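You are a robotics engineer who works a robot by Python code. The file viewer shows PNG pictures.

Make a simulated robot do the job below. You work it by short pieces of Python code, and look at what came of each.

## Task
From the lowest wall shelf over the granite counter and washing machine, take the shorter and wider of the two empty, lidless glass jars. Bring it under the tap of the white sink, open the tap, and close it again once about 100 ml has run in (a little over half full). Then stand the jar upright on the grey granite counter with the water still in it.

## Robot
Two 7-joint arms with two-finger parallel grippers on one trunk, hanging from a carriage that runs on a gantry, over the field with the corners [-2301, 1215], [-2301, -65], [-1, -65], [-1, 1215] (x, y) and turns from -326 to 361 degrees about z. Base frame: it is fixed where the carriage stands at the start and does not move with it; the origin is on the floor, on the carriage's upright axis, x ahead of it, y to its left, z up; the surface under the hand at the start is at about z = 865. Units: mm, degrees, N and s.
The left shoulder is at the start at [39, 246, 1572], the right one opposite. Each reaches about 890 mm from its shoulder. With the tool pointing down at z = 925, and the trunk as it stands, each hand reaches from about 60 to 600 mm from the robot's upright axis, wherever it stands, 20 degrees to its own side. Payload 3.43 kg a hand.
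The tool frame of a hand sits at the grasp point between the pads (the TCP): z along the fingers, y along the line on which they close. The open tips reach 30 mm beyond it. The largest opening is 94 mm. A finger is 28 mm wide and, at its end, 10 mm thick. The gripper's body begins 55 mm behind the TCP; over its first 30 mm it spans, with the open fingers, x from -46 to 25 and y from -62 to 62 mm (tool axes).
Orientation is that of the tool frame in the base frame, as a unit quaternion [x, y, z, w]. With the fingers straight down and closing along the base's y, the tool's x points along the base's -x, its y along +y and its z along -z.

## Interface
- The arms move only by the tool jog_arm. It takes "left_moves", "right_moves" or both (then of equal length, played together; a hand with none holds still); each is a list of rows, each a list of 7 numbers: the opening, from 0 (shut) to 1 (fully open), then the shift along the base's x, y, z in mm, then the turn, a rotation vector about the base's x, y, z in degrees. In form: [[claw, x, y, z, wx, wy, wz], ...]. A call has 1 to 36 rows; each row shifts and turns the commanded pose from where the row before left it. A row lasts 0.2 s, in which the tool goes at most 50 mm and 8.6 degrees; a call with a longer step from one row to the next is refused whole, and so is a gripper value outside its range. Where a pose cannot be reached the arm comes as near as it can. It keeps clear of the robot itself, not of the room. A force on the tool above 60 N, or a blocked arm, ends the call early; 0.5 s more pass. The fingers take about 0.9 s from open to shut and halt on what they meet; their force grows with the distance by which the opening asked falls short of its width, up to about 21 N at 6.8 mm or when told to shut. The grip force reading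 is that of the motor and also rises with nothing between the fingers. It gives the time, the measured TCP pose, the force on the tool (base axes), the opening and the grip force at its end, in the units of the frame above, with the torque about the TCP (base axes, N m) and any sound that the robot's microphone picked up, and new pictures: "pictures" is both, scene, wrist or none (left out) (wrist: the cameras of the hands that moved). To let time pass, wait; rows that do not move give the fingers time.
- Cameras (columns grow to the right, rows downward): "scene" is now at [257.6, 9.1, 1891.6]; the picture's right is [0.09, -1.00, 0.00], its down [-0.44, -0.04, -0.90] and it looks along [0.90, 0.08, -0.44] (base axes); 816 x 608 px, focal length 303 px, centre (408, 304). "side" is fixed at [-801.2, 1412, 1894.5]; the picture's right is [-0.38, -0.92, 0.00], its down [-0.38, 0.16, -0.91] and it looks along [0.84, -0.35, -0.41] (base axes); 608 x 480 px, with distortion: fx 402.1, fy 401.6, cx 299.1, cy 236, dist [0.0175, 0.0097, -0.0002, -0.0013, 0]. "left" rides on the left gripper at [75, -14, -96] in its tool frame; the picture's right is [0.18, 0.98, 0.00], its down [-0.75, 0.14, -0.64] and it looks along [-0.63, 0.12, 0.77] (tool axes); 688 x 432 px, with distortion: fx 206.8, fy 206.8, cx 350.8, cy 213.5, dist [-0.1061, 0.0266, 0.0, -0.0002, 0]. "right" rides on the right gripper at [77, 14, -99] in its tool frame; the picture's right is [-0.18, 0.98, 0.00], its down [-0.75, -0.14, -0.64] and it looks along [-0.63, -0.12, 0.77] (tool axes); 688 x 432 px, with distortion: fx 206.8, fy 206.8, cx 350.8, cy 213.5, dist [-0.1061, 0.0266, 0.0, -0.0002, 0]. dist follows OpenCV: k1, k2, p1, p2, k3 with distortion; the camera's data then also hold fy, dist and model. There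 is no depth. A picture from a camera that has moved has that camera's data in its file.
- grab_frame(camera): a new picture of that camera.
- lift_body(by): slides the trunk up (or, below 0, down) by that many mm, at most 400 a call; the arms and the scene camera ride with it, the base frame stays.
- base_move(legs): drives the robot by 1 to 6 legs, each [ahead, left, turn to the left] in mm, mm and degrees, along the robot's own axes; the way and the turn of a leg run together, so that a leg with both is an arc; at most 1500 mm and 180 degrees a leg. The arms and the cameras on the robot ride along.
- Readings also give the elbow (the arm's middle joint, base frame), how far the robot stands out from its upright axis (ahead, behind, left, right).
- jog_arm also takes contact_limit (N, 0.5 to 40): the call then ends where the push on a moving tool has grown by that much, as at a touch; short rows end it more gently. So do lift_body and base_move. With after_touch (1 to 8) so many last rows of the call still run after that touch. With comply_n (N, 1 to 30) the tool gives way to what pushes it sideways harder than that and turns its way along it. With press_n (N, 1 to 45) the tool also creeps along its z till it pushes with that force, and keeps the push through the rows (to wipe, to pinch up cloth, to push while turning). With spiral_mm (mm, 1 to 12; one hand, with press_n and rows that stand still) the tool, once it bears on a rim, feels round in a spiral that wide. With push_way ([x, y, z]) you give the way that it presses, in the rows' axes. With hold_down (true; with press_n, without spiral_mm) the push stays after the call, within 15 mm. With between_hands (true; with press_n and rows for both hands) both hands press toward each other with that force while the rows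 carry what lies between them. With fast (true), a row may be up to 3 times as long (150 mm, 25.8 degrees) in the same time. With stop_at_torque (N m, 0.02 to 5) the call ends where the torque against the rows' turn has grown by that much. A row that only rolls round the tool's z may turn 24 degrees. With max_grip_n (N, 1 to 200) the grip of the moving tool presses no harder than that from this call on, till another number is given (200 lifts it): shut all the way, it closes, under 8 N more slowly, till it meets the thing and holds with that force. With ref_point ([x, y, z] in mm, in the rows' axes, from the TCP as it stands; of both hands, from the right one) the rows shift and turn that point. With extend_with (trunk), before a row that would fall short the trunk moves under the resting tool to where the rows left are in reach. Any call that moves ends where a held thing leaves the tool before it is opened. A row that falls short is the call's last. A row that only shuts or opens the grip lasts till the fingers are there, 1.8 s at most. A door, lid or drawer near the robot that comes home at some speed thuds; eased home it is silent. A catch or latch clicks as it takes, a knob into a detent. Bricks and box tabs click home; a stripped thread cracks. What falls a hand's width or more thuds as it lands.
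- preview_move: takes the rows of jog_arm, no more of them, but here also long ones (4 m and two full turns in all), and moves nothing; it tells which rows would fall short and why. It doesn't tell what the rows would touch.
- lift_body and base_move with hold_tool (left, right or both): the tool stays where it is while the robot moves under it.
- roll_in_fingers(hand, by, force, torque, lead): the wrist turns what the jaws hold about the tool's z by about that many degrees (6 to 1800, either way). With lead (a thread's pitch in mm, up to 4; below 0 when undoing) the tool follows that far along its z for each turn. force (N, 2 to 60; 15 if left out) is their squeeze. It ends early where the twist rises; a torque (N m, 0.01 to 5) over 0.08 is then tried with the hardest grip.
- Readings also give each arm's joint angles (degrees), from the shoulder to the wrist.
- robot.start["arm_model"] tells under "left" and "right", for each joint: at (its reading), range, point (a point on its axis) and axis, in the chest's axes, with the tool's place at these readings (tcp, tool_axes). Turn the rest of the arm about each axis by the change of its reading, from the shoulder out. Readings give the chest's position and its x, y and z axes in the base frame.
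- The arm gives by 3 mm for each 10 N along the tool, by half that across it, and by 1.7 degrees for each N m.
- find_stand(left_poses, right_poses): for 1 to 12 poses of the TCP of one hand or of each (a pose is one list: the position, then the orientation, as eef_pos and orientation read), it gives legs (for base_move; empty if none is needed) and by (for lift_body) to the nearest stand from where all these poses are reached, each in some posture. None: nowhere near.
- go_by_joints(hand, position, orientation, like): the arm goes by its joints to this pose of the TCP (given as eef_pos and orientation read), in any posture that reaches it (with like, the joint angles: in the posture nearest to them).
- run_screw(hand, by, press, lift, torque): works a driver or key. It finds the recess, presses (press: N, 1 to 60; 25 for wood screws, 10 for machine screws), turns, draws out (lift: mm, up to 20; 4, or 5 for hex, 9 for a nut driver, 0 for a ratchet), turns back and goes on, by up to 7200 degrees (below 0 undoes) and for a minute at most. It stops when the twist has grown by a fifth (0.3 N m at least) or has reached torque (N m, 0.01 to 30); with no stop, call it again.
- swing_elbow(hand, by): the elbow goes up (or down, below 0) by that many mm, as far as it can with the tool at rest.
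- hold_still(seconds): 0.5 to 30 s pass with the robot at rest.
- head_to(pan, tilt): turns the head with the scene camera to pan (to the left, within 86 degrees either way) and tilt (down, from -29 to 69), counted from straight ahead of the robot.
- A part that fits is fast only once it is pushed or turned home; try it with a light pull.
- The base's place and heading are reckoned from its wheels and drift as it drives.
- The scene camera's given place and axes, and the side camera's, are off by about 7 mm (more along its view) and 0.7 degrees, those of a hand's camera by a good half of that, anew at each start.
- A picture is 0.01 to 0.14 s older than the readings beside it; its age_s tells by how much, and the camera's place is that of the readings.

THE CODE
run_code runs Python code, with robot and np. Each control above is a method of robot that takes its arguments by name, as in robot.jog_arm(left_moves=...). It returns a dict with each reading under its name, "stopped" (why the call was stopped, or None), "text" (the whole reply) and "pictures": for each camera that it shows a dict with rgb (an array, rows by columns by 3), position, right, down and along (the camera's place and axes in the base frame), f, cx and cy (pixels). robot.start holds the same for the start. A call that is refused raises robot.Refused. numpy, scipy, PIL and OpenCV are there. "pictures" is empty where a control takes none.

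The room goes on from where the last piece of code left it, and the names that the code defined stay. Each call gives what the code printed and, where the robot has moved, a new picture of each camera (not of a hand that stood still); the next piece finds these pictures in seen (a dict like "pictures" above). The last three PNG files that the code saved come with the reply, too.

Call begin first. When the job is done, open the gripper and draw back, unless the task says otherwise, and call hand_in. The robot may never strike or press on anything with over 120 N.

Request:
begin()

```text
The code runs in /workdir/runs/start0.
time_s: 0.0
left_eef_pos: [432.8, 169.4, 1000.0]
left_orientation: [0.001, 1.0, 0.0, 0.0]
left_contact_force: [-0.9, 0.5, -0.1]
left_wrist_torque: [0.03, 0.01, 0.01]
left_opening: 93.9
left_gripper_force: 0.1
left_joint angles: [1.6, -0.2, -10.8, 86.4, -2.4, -87.9, 13.2]
left_elbow: [77.8, 237.3, 1233.9]
right_eef_pos: [361.4, -152.2, 1000.1]
right_orientation: [0.0, 1.0, 0.0, 0.0]
right_contact_force: [-0.3, -0.1, -0.1]
right_wrist_torque: [-0.02, 0.02, 0.01]
right_opening: 93.9
right_gripper_force: 0.1
right_joint angles: [23.4, 27.5, -51.5, 87.9, -78.7, -54.1, 123.7]
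right_elbow: [181.8, -381.9, 1294.4]
trunk travel left (down, up): [-725.0, 56.0]
robot x, y, heading: [-0.7, 0.3, 0.2]
stands out: [479.0, 94.0, 304.0, 465.0]
chest position: [-1.8, -0.5, 1572.8]
chest axes: [[1.0, 0.0, 0.0], [0.0, 1.0, 0.0], [0.0, 0.0, 1.0]]
head pan, tilt: [5.3, 25.9]
at 0 s; pictures: scene, right, left, side
```

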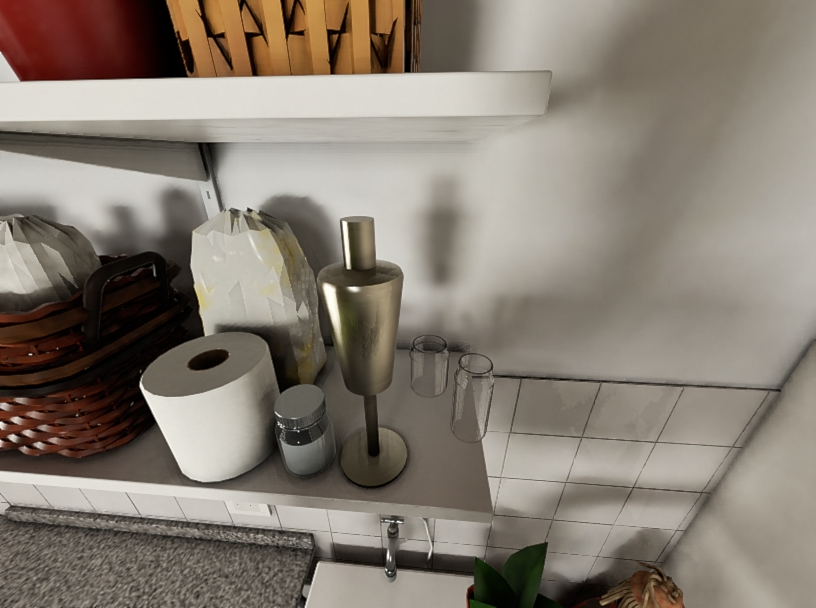

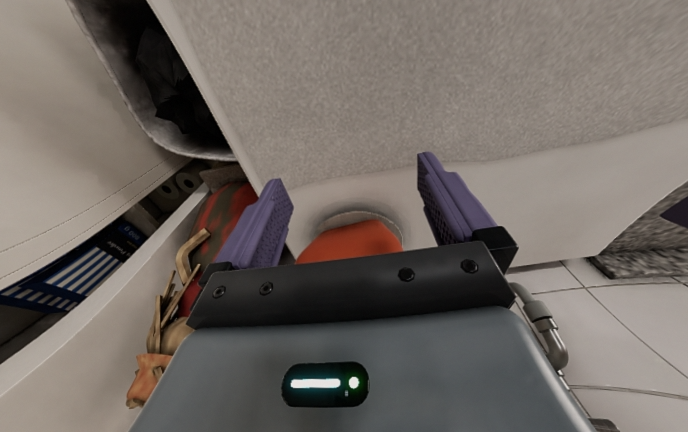

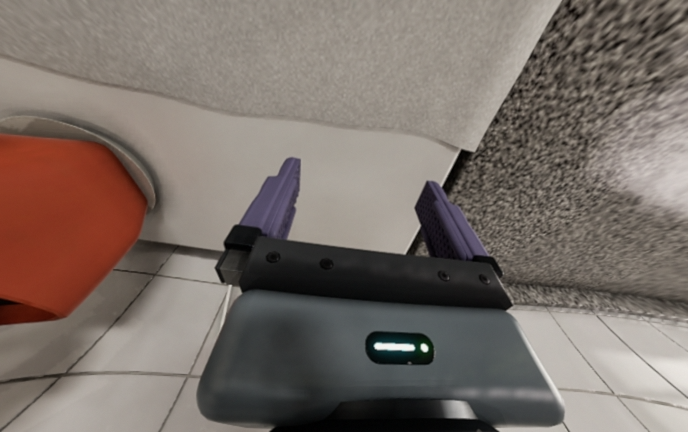

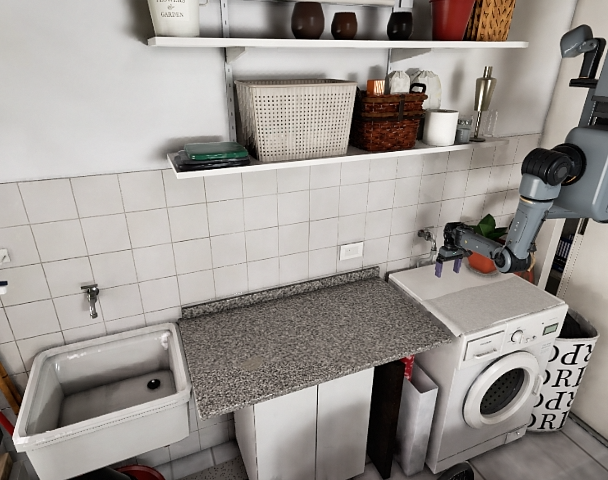

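```python
import numpy as np, cv2, json
from PIL import Image
s=robot.start
print(s.keys())
for k,v in s['pictures'].items():
    print(k,{a:(b if a!='rgb' else b.shape) for a,b in v.items()})
print(s['arm_model'])
def crop(p,box,sc,name):
    im=Image.fromarray(p['rgb']).crop(box); im=im.resize((im.width*sc,im.height*sc),Image.LANCZOS); im.save(name)
crop(s['pictures']['scene'],(330,300,530,500),5,'a.png')
crop(s['pictures']['side'],(0,240,240,480),4,'b.png')
```

```text
dict_keys(['stopped', 'text', 'time_s', 'left_eef_pos', 'left_orientation', 'left_contact_force', 'left_wrist_torque', 'left_opening', 'left_gripper_force', 'left_joint angles', 'left_elbow', 'right_eef_pos', 'right_orientation', 'right_contact_force', 'right_wrist_torque', 'right_opening', 'right_gripper_force', 'right_joint angles', 'right_elbow', 'trunk travel left (down, up)', 'robot x, y, heading', 'stands out', 'chest position', 'chest axes', 'head pan, tilt', 'pictures', 'arm_model'])
scene {'position': array([ 257.6,    9.1, 1891.6]), 'right': array([ 0.0917, -0.9958,  0.    ]), 'down': array([-0.4353, -0.0401, -0.8994]), 'along': array([ 0.8956,  0.0825, -0.4371]), 'f': 303.4, 'cx': 408.0, 'cy': 304.0, 'age_s': 0.027, 'rgb': (608, 816, 3)}
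right {'position': array([ 284.7, -136. , 1099.5]), 'right': array([ 0.1836,  0.983 , -0.0027]), 'down': array([ 0.7542, -0.1391,  0.6417]), 'along': array([ 0.6305, -0.1198, -0.7669]), 'f': 206.8, 'cx': 350.8, 'cy': 213.5, 'fy': 206.8, 'dist': array([-0.1061,  0.0266,  0.    , -0.0002,  0.    ]), 'model': 'radial', 'age_s': 0.022, 'rgb': (432, 688, 3)}
left {'position': array([ 356.3,  154.6, 1097.8]), 'right': array([-1.841e-01,  9.829e-01, -3.000e-04]), 'down': array([0.7539, 0.1414, 0.6416]), 'along': array([ 0.6307,  0.1178, -0.767 ]), 'f': 206.8, 'cx': 350.8, 'cy': 213.5, 'fy': 206.8, 'dist': array([-0.1061,  0.0266,  0.    , -0.0002,  0.    ]), 'model': 'radial', 'age_s': 0.042, 'rgb': (432, 688, 3)}
side {'position': array([-801.2, 1412. , 1894.5]), 'right': array([-0.3834, -0.9236,  0.    ]), 'down': array([-0.3806,  0.158 , -0.9111]), 'along': array([ 0.8415, -0.3493, -0.4121]), 'f': 402.1, 'cx': 299.1, 'cy': 236.0, 'fy': 401.6, 'dist': array([ 0.0175,  0.0097, -0.0002, -0.0013,  0.    ]), 'model': 'radial', 'age_s': 0.047, 'rgb': (480, 608, 3)}
{'left': {'at': [1.56, -0.21, -10.77, 86.38, -2.37, -87.95, 13.15], 'range': [[-66.0, 170.0], [-23.0, 147.0], [-147.0, 147.0], [2.0, 144.0], [-84.0, 84.0], [-115.0, 115.0], [-172.0, 172.0]], 'point': [[40.0, 173.2, 0.0], [40.0, 246.2, 0.0], [42.8, 245.8, -101.6], [79.9, 239.1, -337.8], [356.7, 186.5, -379.2], [432.8, 168.8, -382.0], [432.8, 168.8, -437.0]], 'axis': [[0.0, -1.0, 0.0], [0.9996, 0.0, 0.0272], [-0.0272, 0.0036, 0.9996], [-0.1868, -0.9824, -0.0015], [0.0349, -0.0082, 0.9994], [-0.2273, -0.9738, 0.0], [0.0, 0.0, 1.0]], 'slides': [False, False, False, False, False, False, False], 'tcp': [432.8, 168.8, -572.0], 'tool_axes': [[-1.0, -0.0002, 0.0], [-0.0002, 1.0, 0.0], [0.0, 0.0, -1.0]]}, 'right': {'at': [23.42,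 27.53, -51.54, 87.88, -78.69, -54.11, 123.74], 'range': [[-66.0, 170.0], [-23.0, 147.0], [-147.0, 147.0], [2.0, 144.0], [-84.0, 84.0], [-115.0, 115.0], [-172.0, 172.0]], 'point': [[40.0, -173.2, 0.0], [40.0, -246.2, 0.0], [75.8, -293.2, -82.7], [181.8, -381.0, -278.3], [397.8, -204.7, -336.2], [362.6, -152.1, -382.0], [362.6, -152.1, -437.0]], 'axis': [[0.0, -1.0, 0.0], [-0.9176, 0.0, -0.3975], [0.3525, -0.4622, -0.8137], [0.6042, -0.5516, 0.5751], [0.3259, -0.4875, -0.81], [0.8315, 0.5555, 0.0001], [0.0003, -0.0002, -1.0]], 'slides': [False, False, False, False, False, False, False], 'tcp': [362.7, -152.1, -572.0], 'tool_axes': [[-1.0, -0.0001, -0.0003], [-0.0001, 1.0, -0.0002], [0.0003, -0.0002, -1.0]]}}
at 0 s; pictures: a.png, b.png
```

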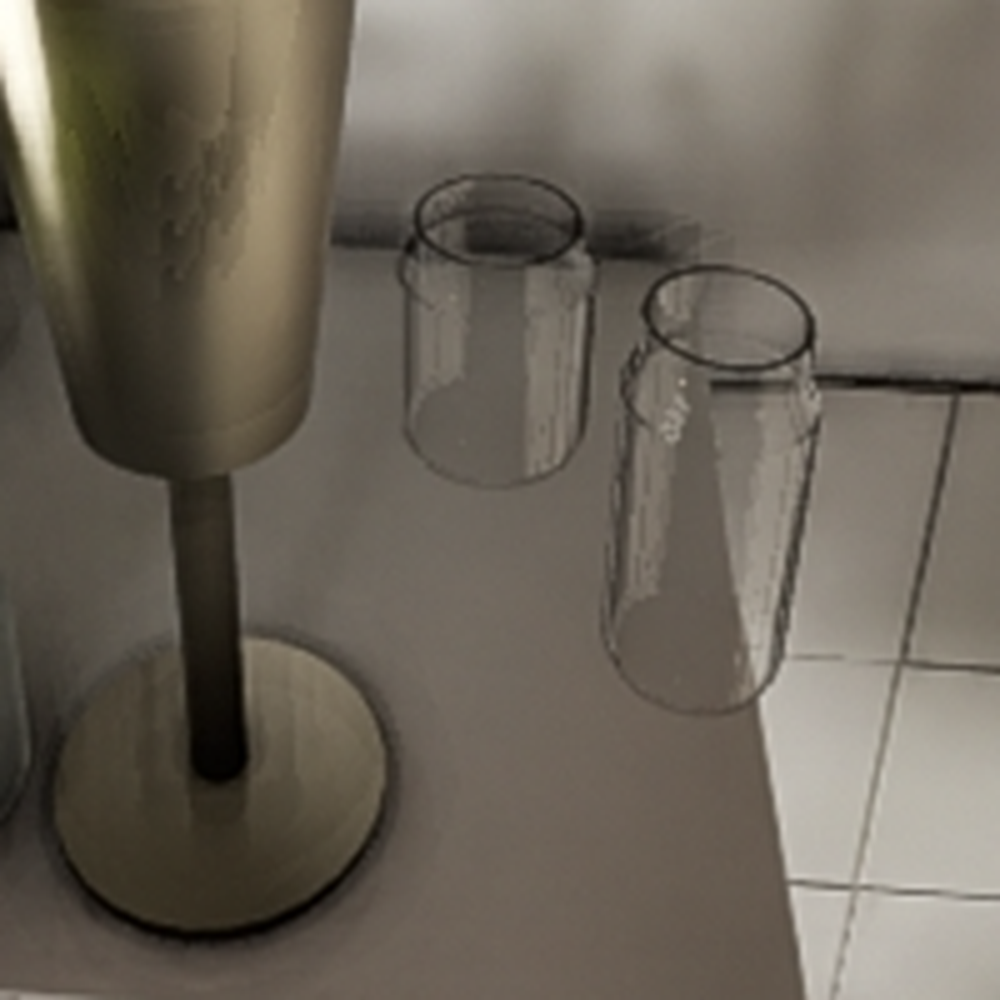

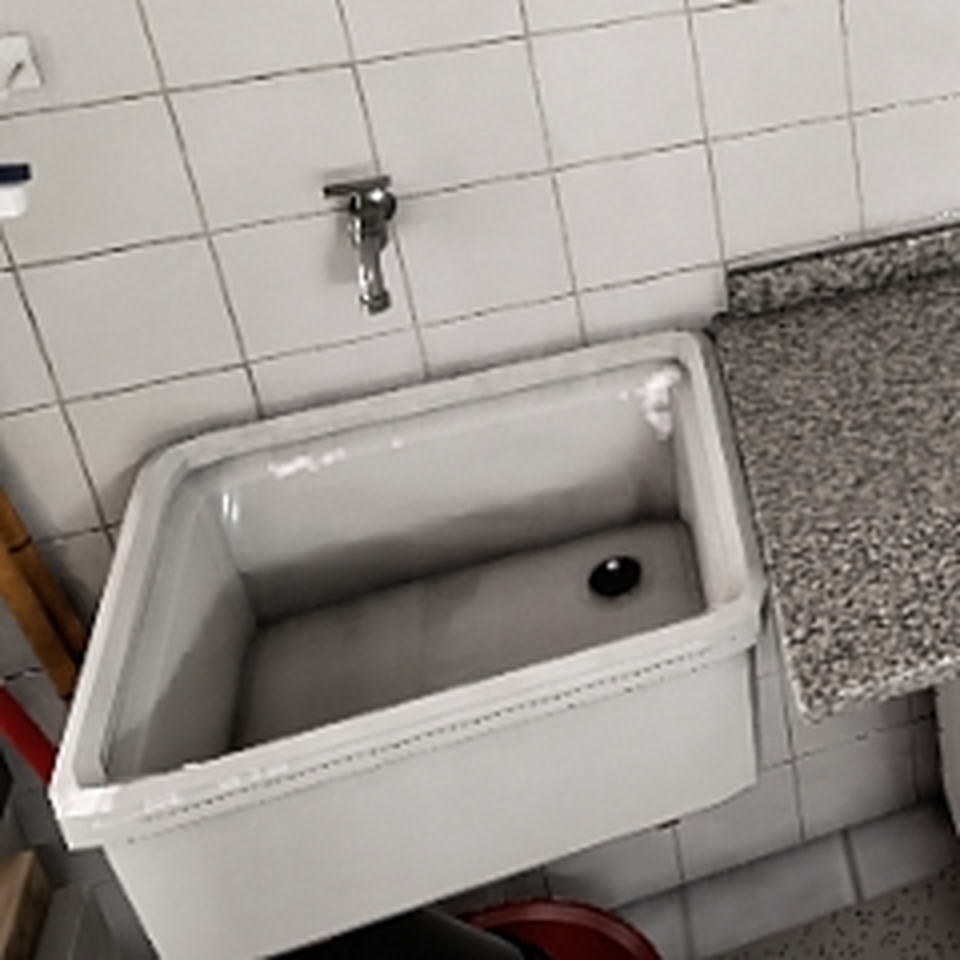

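```python
from scipy.spatial.transform import Rotation as Rot
def KD(p):
    K=np.array([[p['f'],0,p['cx']],[0,p.get('fy',p['f']),p['cy']],[0,0,1.]])
    D=np.array(p.get('dist',np.zeros(5)),float)
    return K,D
def ray(p,u,v):
    K,D=KD(p)
    n=cv2.undistortPointsIter(np.array([[[u,v]]],float),K,D,None,None,(cv2.TERM_CRITERIA_COUNT|cv2.TERM_CRITERIA_EPS,100,1e-9))[0,0]
    d=n[0]*p['right']+n[1]*p['down']+p['along']
    return np.array(p['position'],float),d/np.linalg.norm(d)
def proj(p,X):
    K,D=KD(p); X=np.atleast_2d(np.array(X,float))-p['position']
    C=np.stack([X@p['right'],X@p['down'],X@p['along']],1)
    return cv2.projectPoints(C,np.zeros(3),np.zeros(3),K,D)[0][:,0].squeeze()
def tri(*obs):
    A=np.zeros((3,3));b=np.zeros(3);R=[]
    for p,u,v in obs:
        o,d=ray(p,u,v);M=np.eye(3)-np.outer(d,d);A+=M;b+=M@o;R.append((o,M))
    X=np.linalg.solve(A,b)
    return X.round(1),[round(float(np.linalg.norm(M@(X-o))),1) for o,M in R]
def onplane(p,u,v,ax,val):
    o,d=ray(p,u,v);return (o+d*(val-o[ax])/d[ax]).round(1)
def crop(p,box,sc,name,grid=True):
    from PIL import ImageDraw
    im=Image.fromarray(p['rgb']).crop(box); im=im.resize((im.width*sc,im.height*sc),Image.BICUBIC)
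    if grid:
        d=ImageDraw.Draw(im); st=10 if sc>=5 else 20
        for u in range((box[0]//st+1)*st,box[2],st):
            x=(u-box[0]+.5)*sc; d.line([(x,0),(x,8)],fill=(255,0,0)); d.text((x-8,10),str(u),fill=(255,0,0))
        for v in range((box[1]//st+1)*st,box[3],st):
            y=(v-box[1]+.5)*sc; d.line([(0,y),(8,y)],fill=(255,0,0)); d.text((10,y-5),str(v),fill=(255,0,0))
    im.save(name)
def show(r,keys=None):
    print(r['text'])
P0=s['pictures']
crop(P0['side'],(420,50,540,170),8,'a.png')
r=robot.head_to(pan=-25,tilt=35); S1=r['pictures']['scene']; Image.fromarray(S1['rgb']).save('b.png'); print(S1['position'])
r=robot.head_to(pan=45,tilt=45); S2=r['pictures']['scene']; print(S2['position'])
```

```text
[ 244.7  -40.  1876.3]
[ 220.2   61.7 1860.2]
at 3 s; pictures: scene, side, a.png, b.png
```

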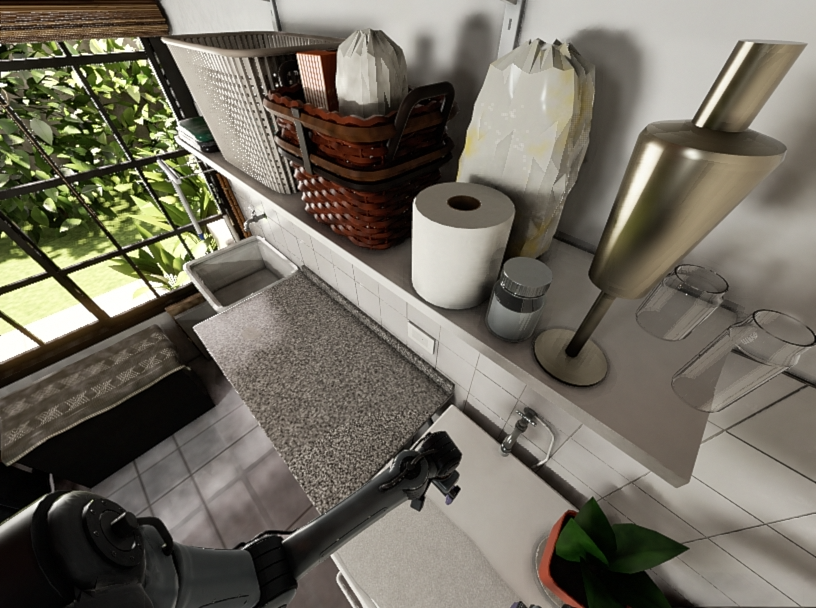

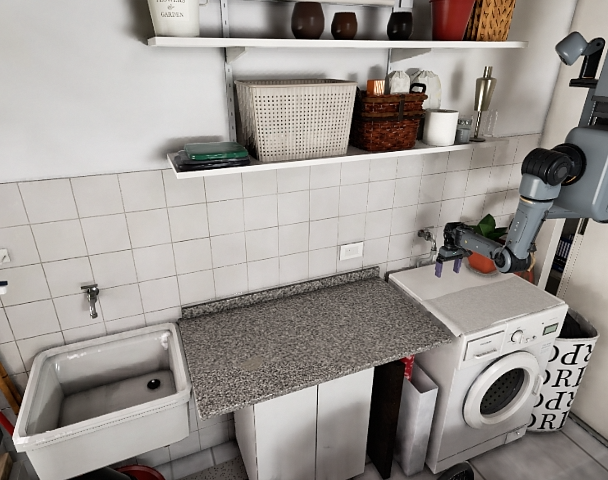

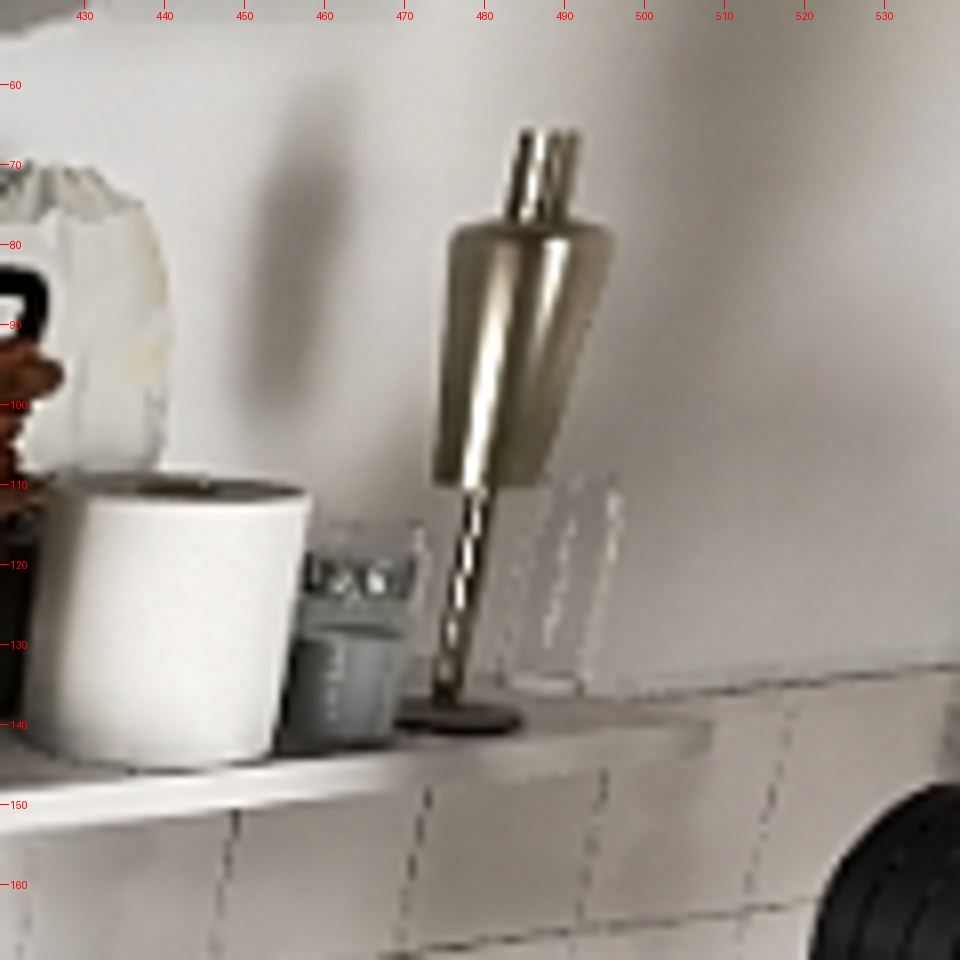

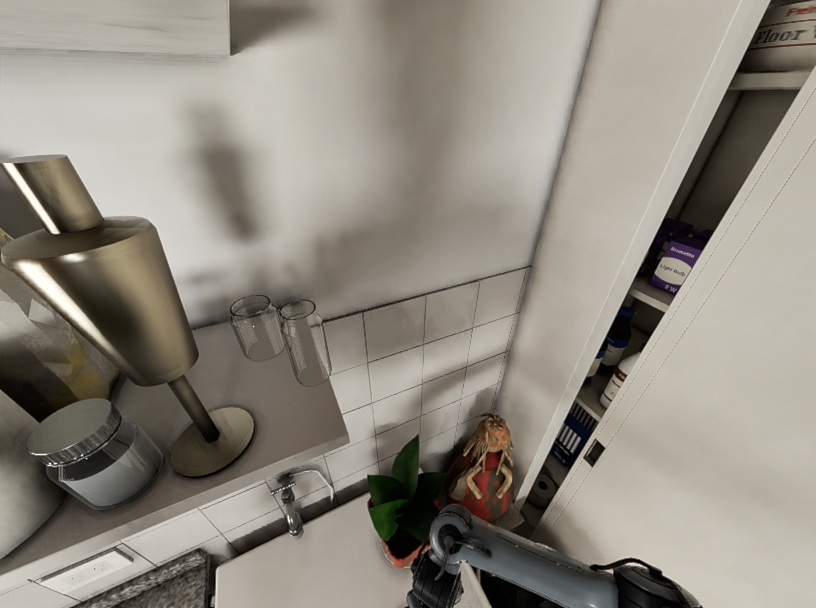

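```python
S0=P0['scene'];SD=P0['side']
print('shelf front corner top',tri((S0,493,513),(S1,349,440),(S2,689,482),(SD,508,140)))
print('brass top',tri((S0,357,219),(S1,35,158),(S2,772,42),(SD,488,66)))
print('brass stem base',tri((S0,373.5,454),(S1,212,437),(S2,572,353),(SD,475,138.5)))
print('short rim',tri((S0,429.5,344),(S1,250.5,305),(S2,701,279)))
print('tall rim',tri((S0,475.5,363),(S1,298,309.5),(S2,784,329)))
print('upper shelf corner top',tri((S0,551,71),(SD,528,42)))
crop(S1,(210,270,370,460),5,'a.png')
crop(S2,(620,240,816,430),5,'b.png')
crop(S0,(390,320,520,460),7,'c.png')
```

```text
shelf front corner top (array([ 448.5,  -59.9, 1561.1]), [3.1, 4.3, 2.5, 0.6])
brass top (array([ 500.9,   72.5, 1846.4]), [0.2, 2.1, 3.1, 1.9])
brass stem base (array([ 501. ,   72.9, 1570.9]), [0.3, 1.8, 2.0, 3.2])
short rim (array([ 651.3,   12.3, 1632.3]), [0.3, 0.7, 0.9])
tall rim (array([ 566.3,  -45.5, 1663.1]), [1.0, 0.6, 1.4])
upper shelf corner top (array([ 441. ,  -42.4, 1929.1]), [1.0, 1.0])
at 3 s; pictures: a.png, b.png, c.png
```

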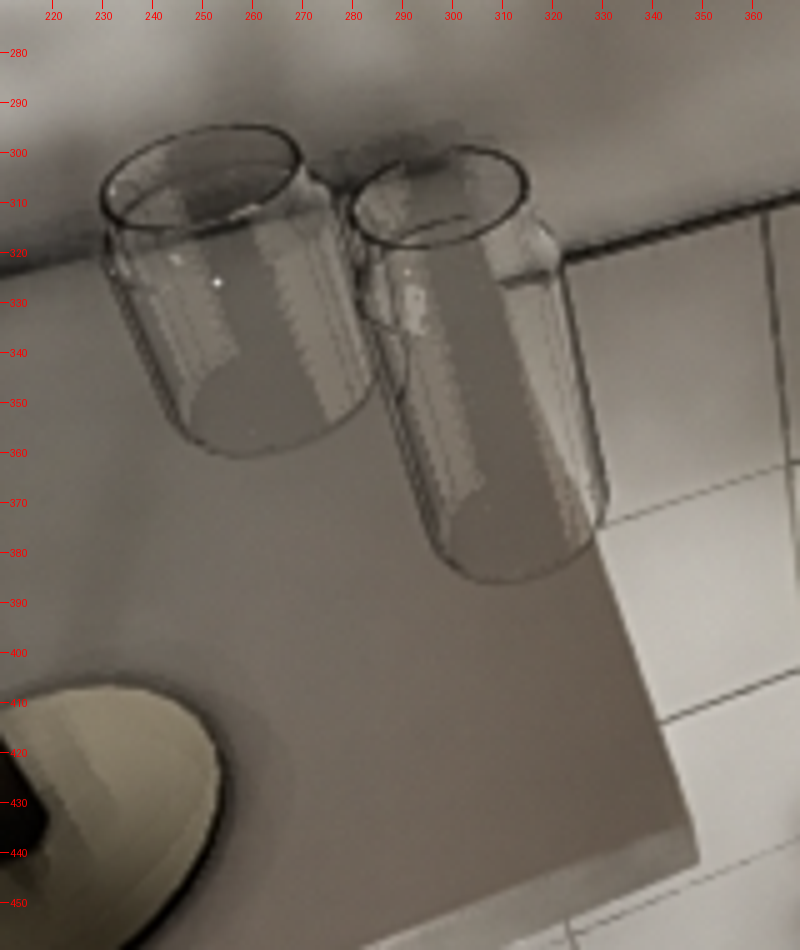

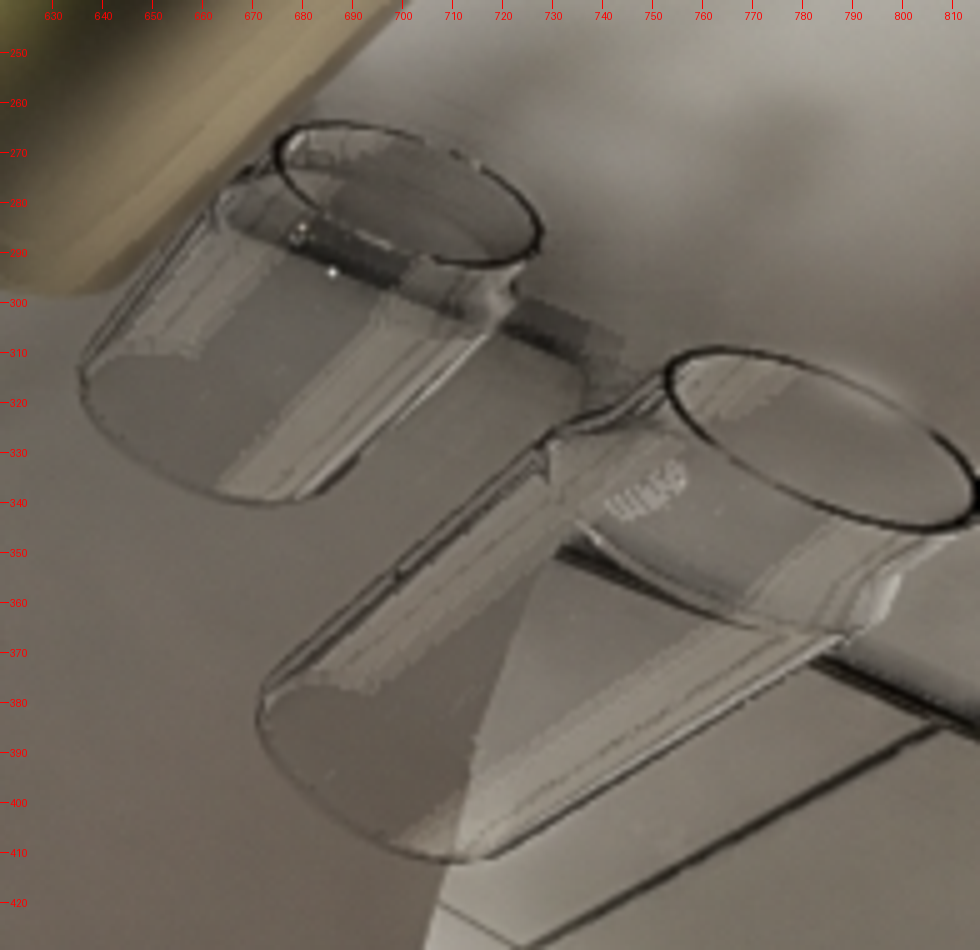

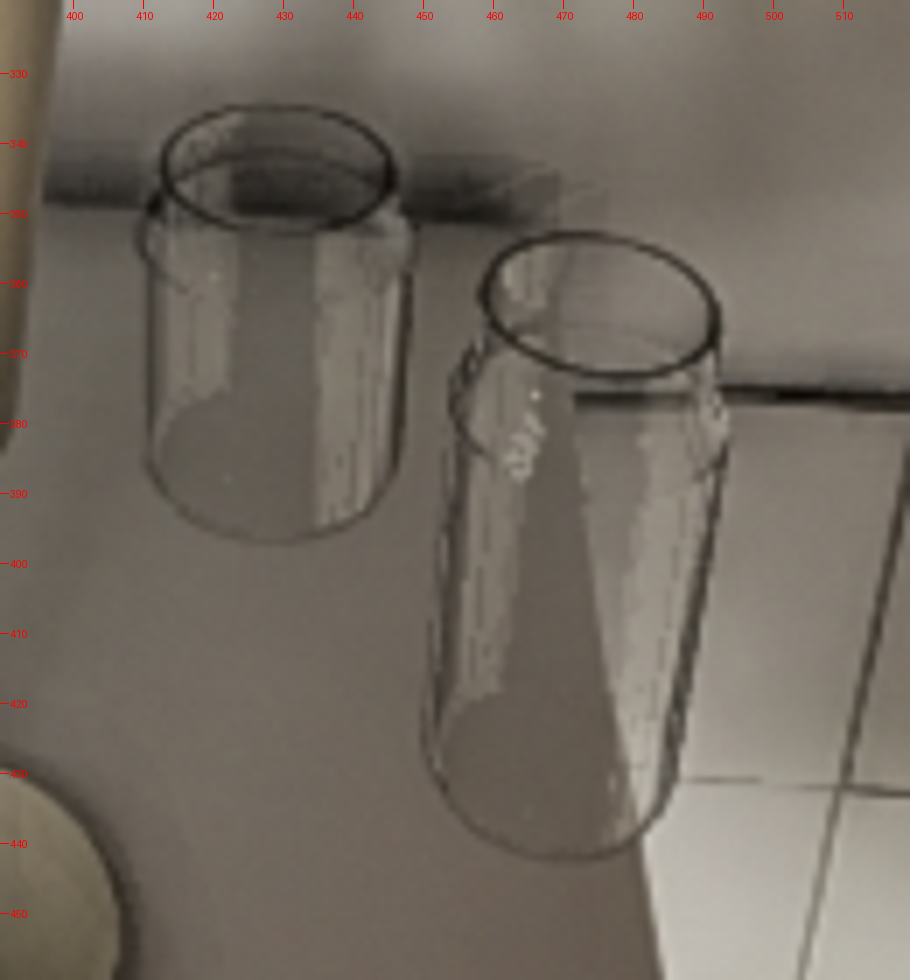

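```python
for nm,p,pts in [('S0',S0,[(396,349),(460,352),(493,513),(480,440),(300,496),(10,471)]),('S1',S1,[(212,324),(349,437),(329,378),(10,572)]),('S2',S2,[(689,480),(722,365),(560,240)])]:
    for u,v in pts: print(nm,(u,v),onplane(p,u,v,2,1563))
print('tap',tri((S2,250,226),(SD,94,316)))
print('counter corner FL',tri((S2,193,326),(SD,201,416)))
print('counter corner BR',tri((S2,453,396),(SD,380,276),(S0,314,548)))
print('tile corner',tri((S0,601,382),(S1,426,295)), tri((S0,521,378),(S1,363,312)), tri((S0,780,390),(S1,531,266)))
# jar bottoms
for nm,p,pts in [('short',S0,[(410.5,385),(446.5,385),(428.5,397)]),('tall',S0,[(450,425),(486,430),(470,442.5)]),('brassbase',S0,[(340,458),(408,458),(374,487)])]:
    for u,v in pts: print(nm,(u,v),onplane(p,u,v,2,1563))
for u,v in [(317,275),(404,272),(345,385),(392,383)]: print('brass',onplane(S0,u,v,0,501))
r=robot.head_to(pan=10,tilt=69); S3=r['pictures']['scene']
```

```text
S0 (396, 349) [ 734.2   75.9 1563. ]
S0 (460, 352) [ 735.4  -44.5 1563. ]
S0 (493, 513) [ 450.9  -60.6 1563. ]
S0 (480, 440) [ 540.   -58.1 1563. ]
S0 (300, 496) [ 449.4  143.5 1563. ]
S0 (10, 471) [ 446.4  490.9 1563. ]
S1 (212, 324) [ 736.    87.3 1563. ]
S1 (349, 437) [ 445.8  -61.7 1563. ]
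S1 (329, 378) [ 539.6  -61.  1563. ]
S1 (10, 572) [ 447.6  215.1 1563. ]
S2 (689, 480) [ 450.1  -56.6 1563. ]
S2 (722, 365) [ 615.7  -54.3 1563. ]
S2 (560, 240) [ 730.2  195.6 1563. ]
tap (array([ 626.2, 1635.7, 1021.9]), [7.1, 7.1])
counter corner FL (array([ 169.4, 1341.3,  854.1]), [1.4, 1.4])
counter corner BR (array([718.7, 329.4, 846.3]), [1.0, 3.9, 4.9])
tile corner (array([ 766.8, -330.3, 1486.9]), [0.5, 0.5]) (array([ 772.8, -177.4, 1480.7]), [0.2, 0.2]) (array([ 748.1, -628.5, 1506.5]), [1.2, 1.2])
short (410.5, 385) [ 636.1   40.  1563. ]
short (446.5, 385) [ 641.4  -17.4 1563. ]
short (428.5, 397) [ 611.8   10.4 1563. ]
tall (450, 425) [ 561.   -20.4 1563. ]
tall (486, 430) [ 556.9  -68.  1563. ]
tall (470, 442.5) [ 535.   -44.9 1563. ]
brassbase (340, 458) [ 498.1  114.  1563. ]
brassbase (408, 458) [ 505.7   32.  1563. ]
brassbase (374, 487) [ 466.5   66.1 1563. ]
brass [ 501.   112.1 1797.7]
brass [ 501.    34.9 1803. ]
brass [ 501.    98.3 1674.8]
brass [ 501.    48.1 1681.4]
at 5 s; pictures: scene, side
```

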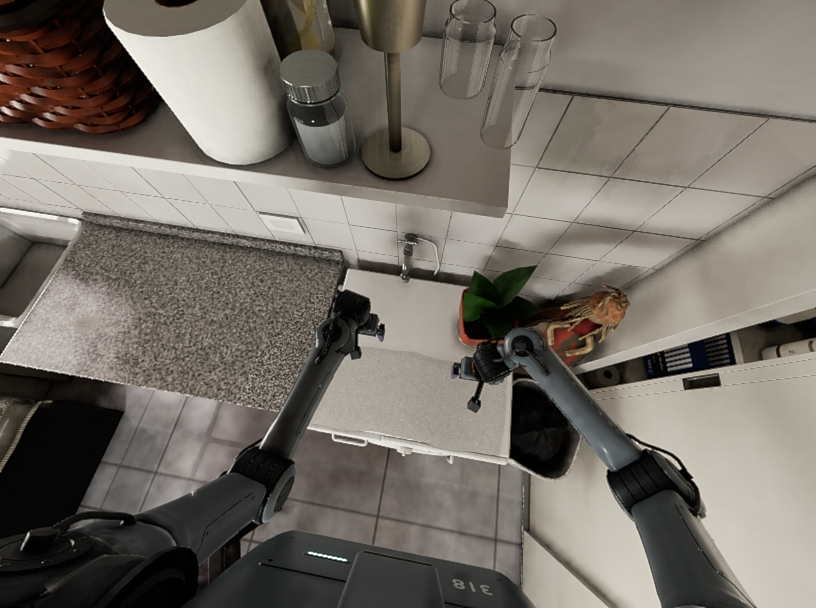

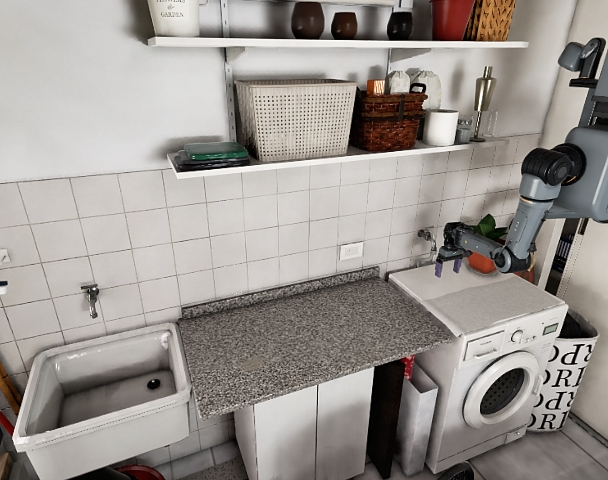

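```python
AM=robot.start['arm_model']
def fk(side,q,chest=np.zeros(3),CA=np.eye(3)):
    m=AM[side]; R=np.eye(3); t=np.zeros(3); pts=[];axs=[]
    for i in range(7):
        p=np.array(m['point'][i]);a=np.array(m['axis'][i]);a=a/np.linalg.norm(a)
        pts.append(R@p+t);axs.append(R@a)
        Ri=Rot.from_rotvec(a*np.radians(q[i]-m['at'][i])).as_matrix()
        t=R@(p-Ri@p)+t; R=R@Ri
    tcp=R@np.array(m['tcp'])+t; T=R@np.array(m['tool_axes']).T
    C=np.array(CA).T
    return C@tcp+chest, C@T, np.array(pts)@C.T+chest, np.array(axs)@C.T
from scipy.optimize import least_squares
def ik(side,pos,Rm,chest,CA=np.eye(3),q0=None,w=0.0):
    rg=np.array(AM[side]['range']); lo=rg[:,0]+3;hi=rg[:,1]-3
    q0=np.clip(q0,lo+.1,hi-.1)
    def f(q):
        t,T,_,_=fk(side,q,chest,CA)
        return np.r_[t-pos,Rot.from_matrix(T@Rm.T).as_rotvec()*300,w*(q-q0)]
    r=least_squares(f,q0,bounds=(lo,hi),max_nfev=60)
    return r.x,np.linalg.norm(r.fun[:6])
def toolR(yaw,pitch,roll=0):
    # approach azimuth yaw, pitched down by pitch; roll 0: camera (tool x) on top
    y,p=np.radians([yaw,pitch])
    z=np.array([np.cos(y)*np.cos(p),np.sin(y)*np.cos(p),-np.sin(p)])
    x=np.array([np.cos(y)*np.sin(p),np.sin(y)*np.sin(p),np.cos(p)])
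    R=np.stack([x,np.cross(z,x),z],1)
    return R@Rot.from_euler('z',roll,degrees=True).as_matrix()
print(fk('left',[0,0,0,0,0,0,0])[2].round(), fk('right',[0,0,0,0,0,0,0])[2].round())
crop(S3,(420,300,580,440),6,'a.png');crop(S3,(290,270,410,390),8,'b.png');crop(S2,(370,410,490,530),8,'c.png')
```

```text
[[  40.  173.    0.]
 [  40.  246.    0.]
 [  40.  246. -102.]
 [  71.  246. -339.]
 [  40.  246. -622.]
 [  40.  246. -700.]
 [  40.  246. -755.]] [[  40. -173.    0.]
 [  40. -246.    0.]
 [  40. -246. -102.]
 [  71. -246. -339.]
 [  40. -246. -622.]
 [  40. -246. -700.]
 [  40. -246. -755.]]
at 5 s; pictures: a.png, b.png, c.png
```

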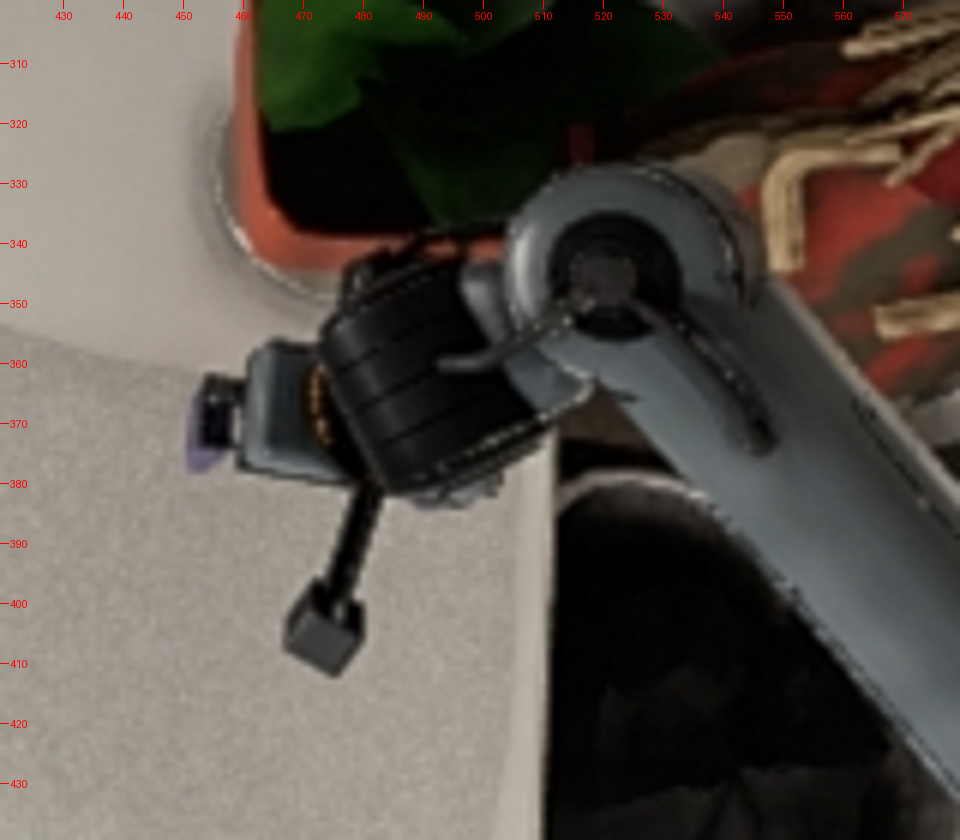

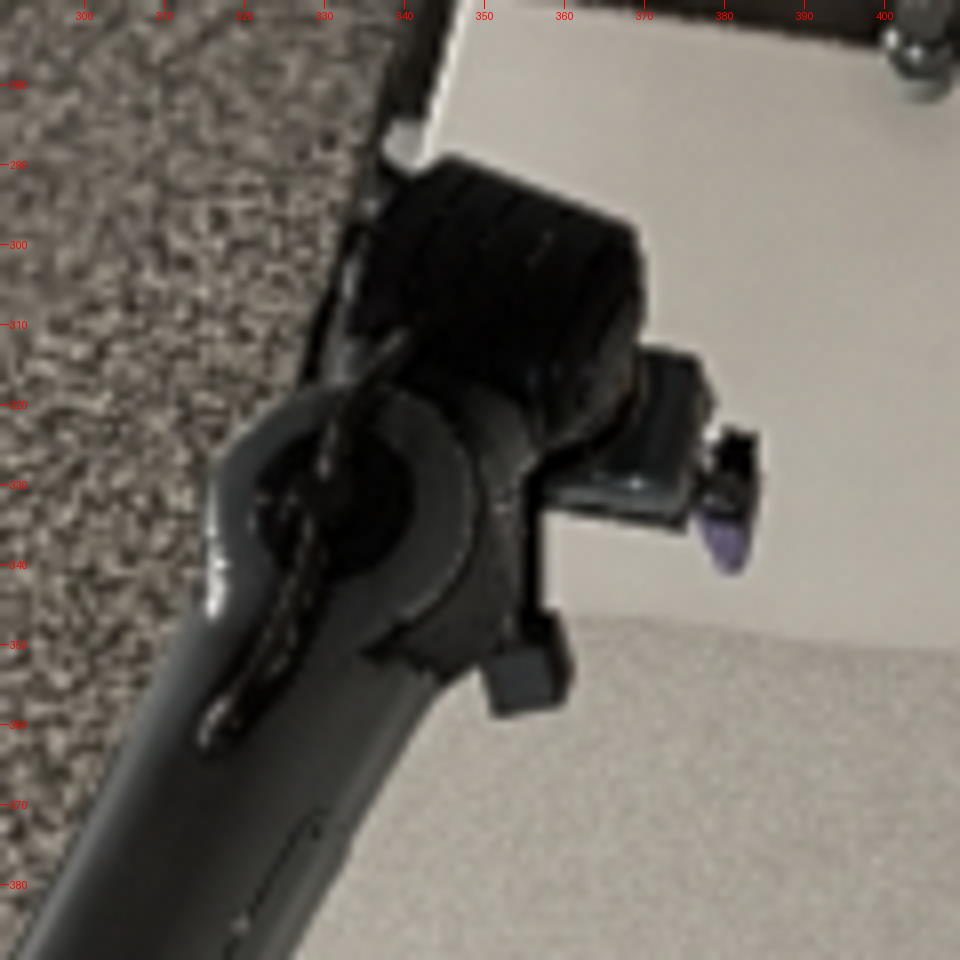

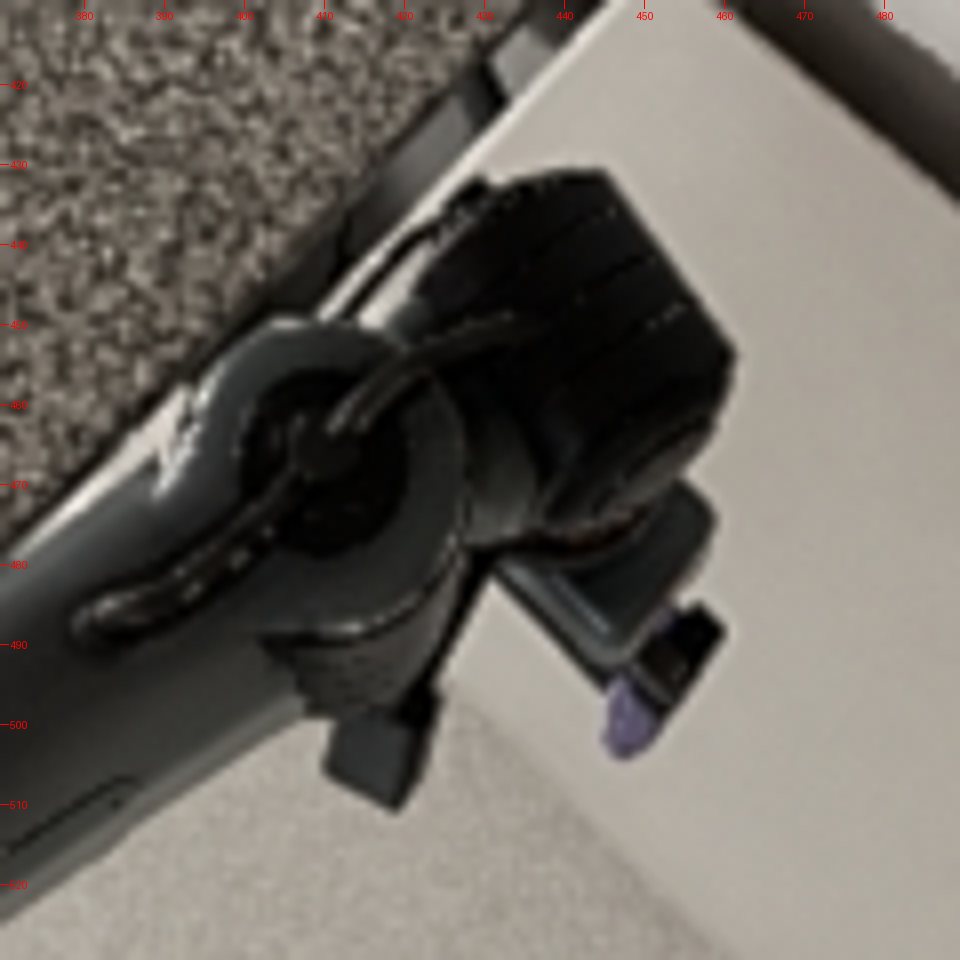

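```python
import time
r=robot.head_to(pan=-20,tilt=35)
r=robot.base_move(legs=[[0,150,0]]); S4=r['pictures']['scene']; print(r['robot x, y, heading'],r['stopped'])
Image.fromarray(S4['rgb']).save('a.png')
r=robot.base_move(legs=[[0,1040,0]]); print(r['robot x, y, heading'],r['stopped'])
r=robot.head_to(pan=45,tilt=55); S5=r['pictures']['scene']
```

```text
[-1.8, 145.2, 0.0] None
[-2.9, 1190.1, 0.3] None
at 15 s; pictures: scene, right, left, side, a.png
```

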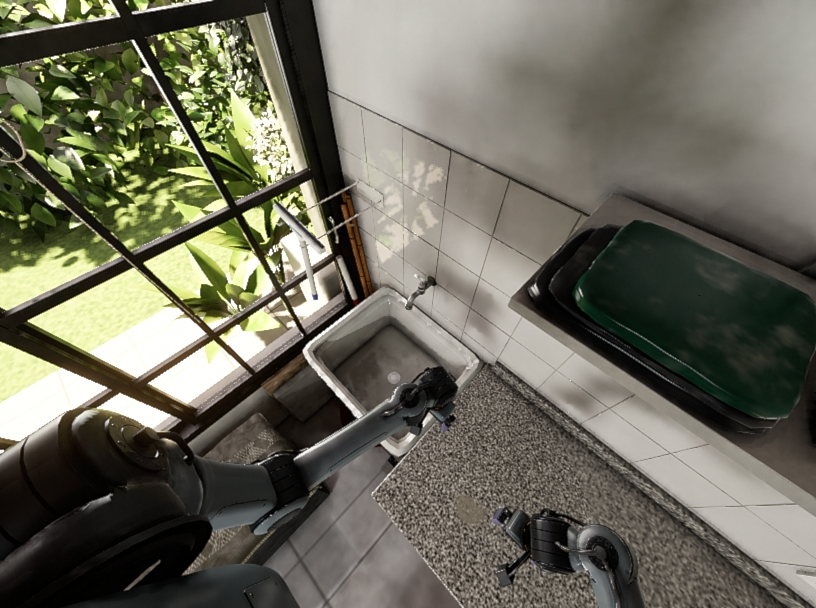

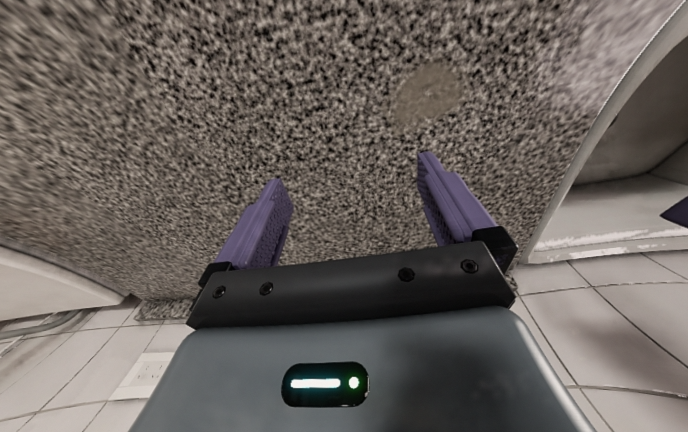

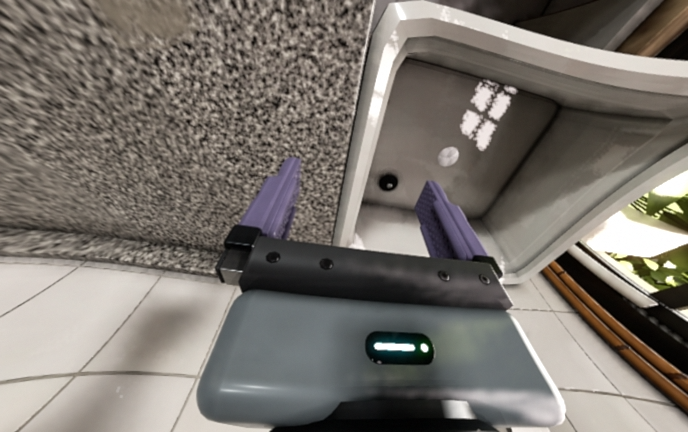

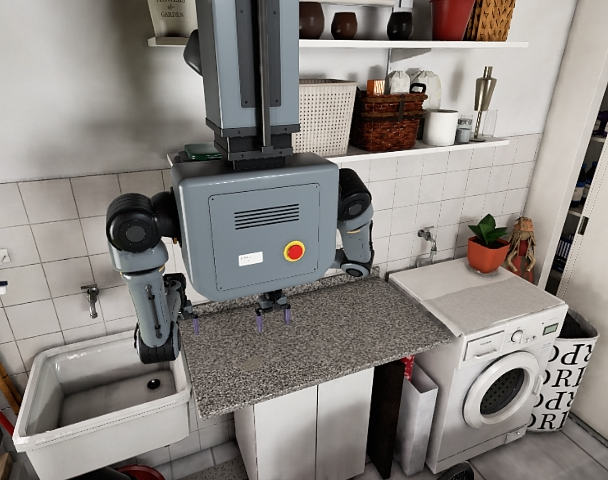

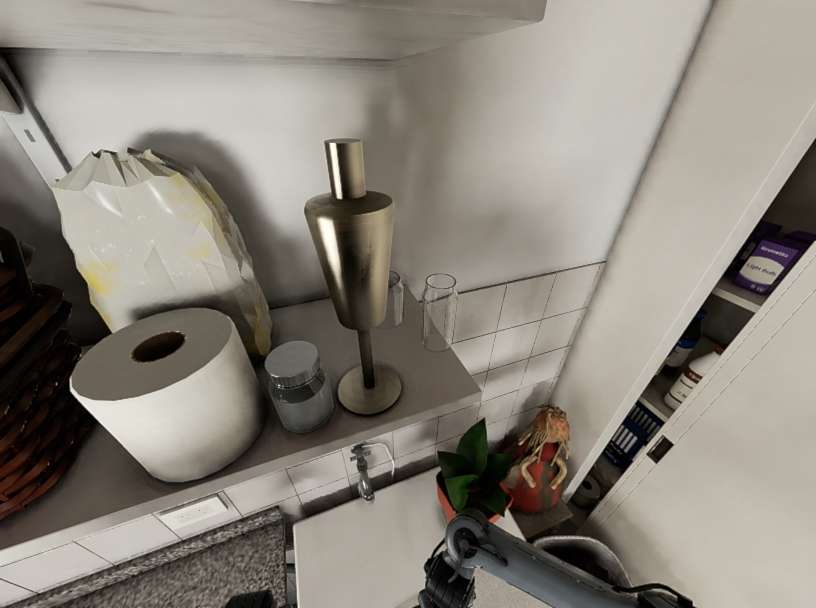

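```python
crop(S5,(385,255,455,325),12,'a.png');crop(SD,(70,270,120,330),14,'b.png')
print(r['text'])
print('outlet',tri((S5,408,308),(SD,93.7,317)))
print('counter FL',tri((S5,372,494),(SD,201,416)))
print('sink FL',tri((S5,303,350),(SD,14,440)))
print('shelf left corner',tri((S5,510,299),(SD,177,173)))
```

```text
time_s: 14.6
left_eef_pos: [432.5, 1355.5, 999.7]
left_orientation: [0.001, 1.0, 0.0, 0.0]
left_contact_force: [0.0, -0.3, 0.1]
left_wrist_torque: [-0.02, 0.01, 0.02]
left_opening: 93.9
left_gripper_force: 0.0
left_joint angles: [1.6, -0.2, -10.8, 86.4, -2.4, -87.9, 13.2]
left_elbow: [79.5, 1422.6, 1233.6]
right_eef_pos: [361.8, 1034.5, 999.4]
right_orientation: [0.0, 1.0, 0.0, 0.0]
right_contact_force: [-0.7, -0.8, 0.1]
right_wrist_torque: [0.02, -0.02, 0.03]
right_opening: 93.9
right_gripper_force: 0.1
right_joint angles: [23.4, 27.5, -51.5, 87.9, -78.7, -54.1, 123.7]
right_elbow: [180.2, 807.2, 1295.1]
trunk travel left (down, up): [-725.0, 56.0]
robot x, y, heading: [-2.9, 1189.7, 0.3]
stands out: [479.0, 94.0, 304.0, 465.0]
chest position: [-1.6, 1186.6, 1572.8]
chest axes: [[1.0, -0.0007, 0.0], [0.0007, 1.0, 0.0], [0.0, 0.0, 1.0]]
head pan, tilt: [45.0, 55.0]
outlet (array([ 610.1, 1635.4, 1021.6]), [2.8, 2.8])
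counter FL (array([ 178.6, 1345.4,  847.3]), [4.0, 4.0])
sink FL (array([ 294. , 1854.1,  860.9]), [0.5, 0.5])
shelf left corner (array([ 437.2, 1299.5, 1567.3]), [2.8, 2.8])
at 15 s; pictures: a.png, b.png
```

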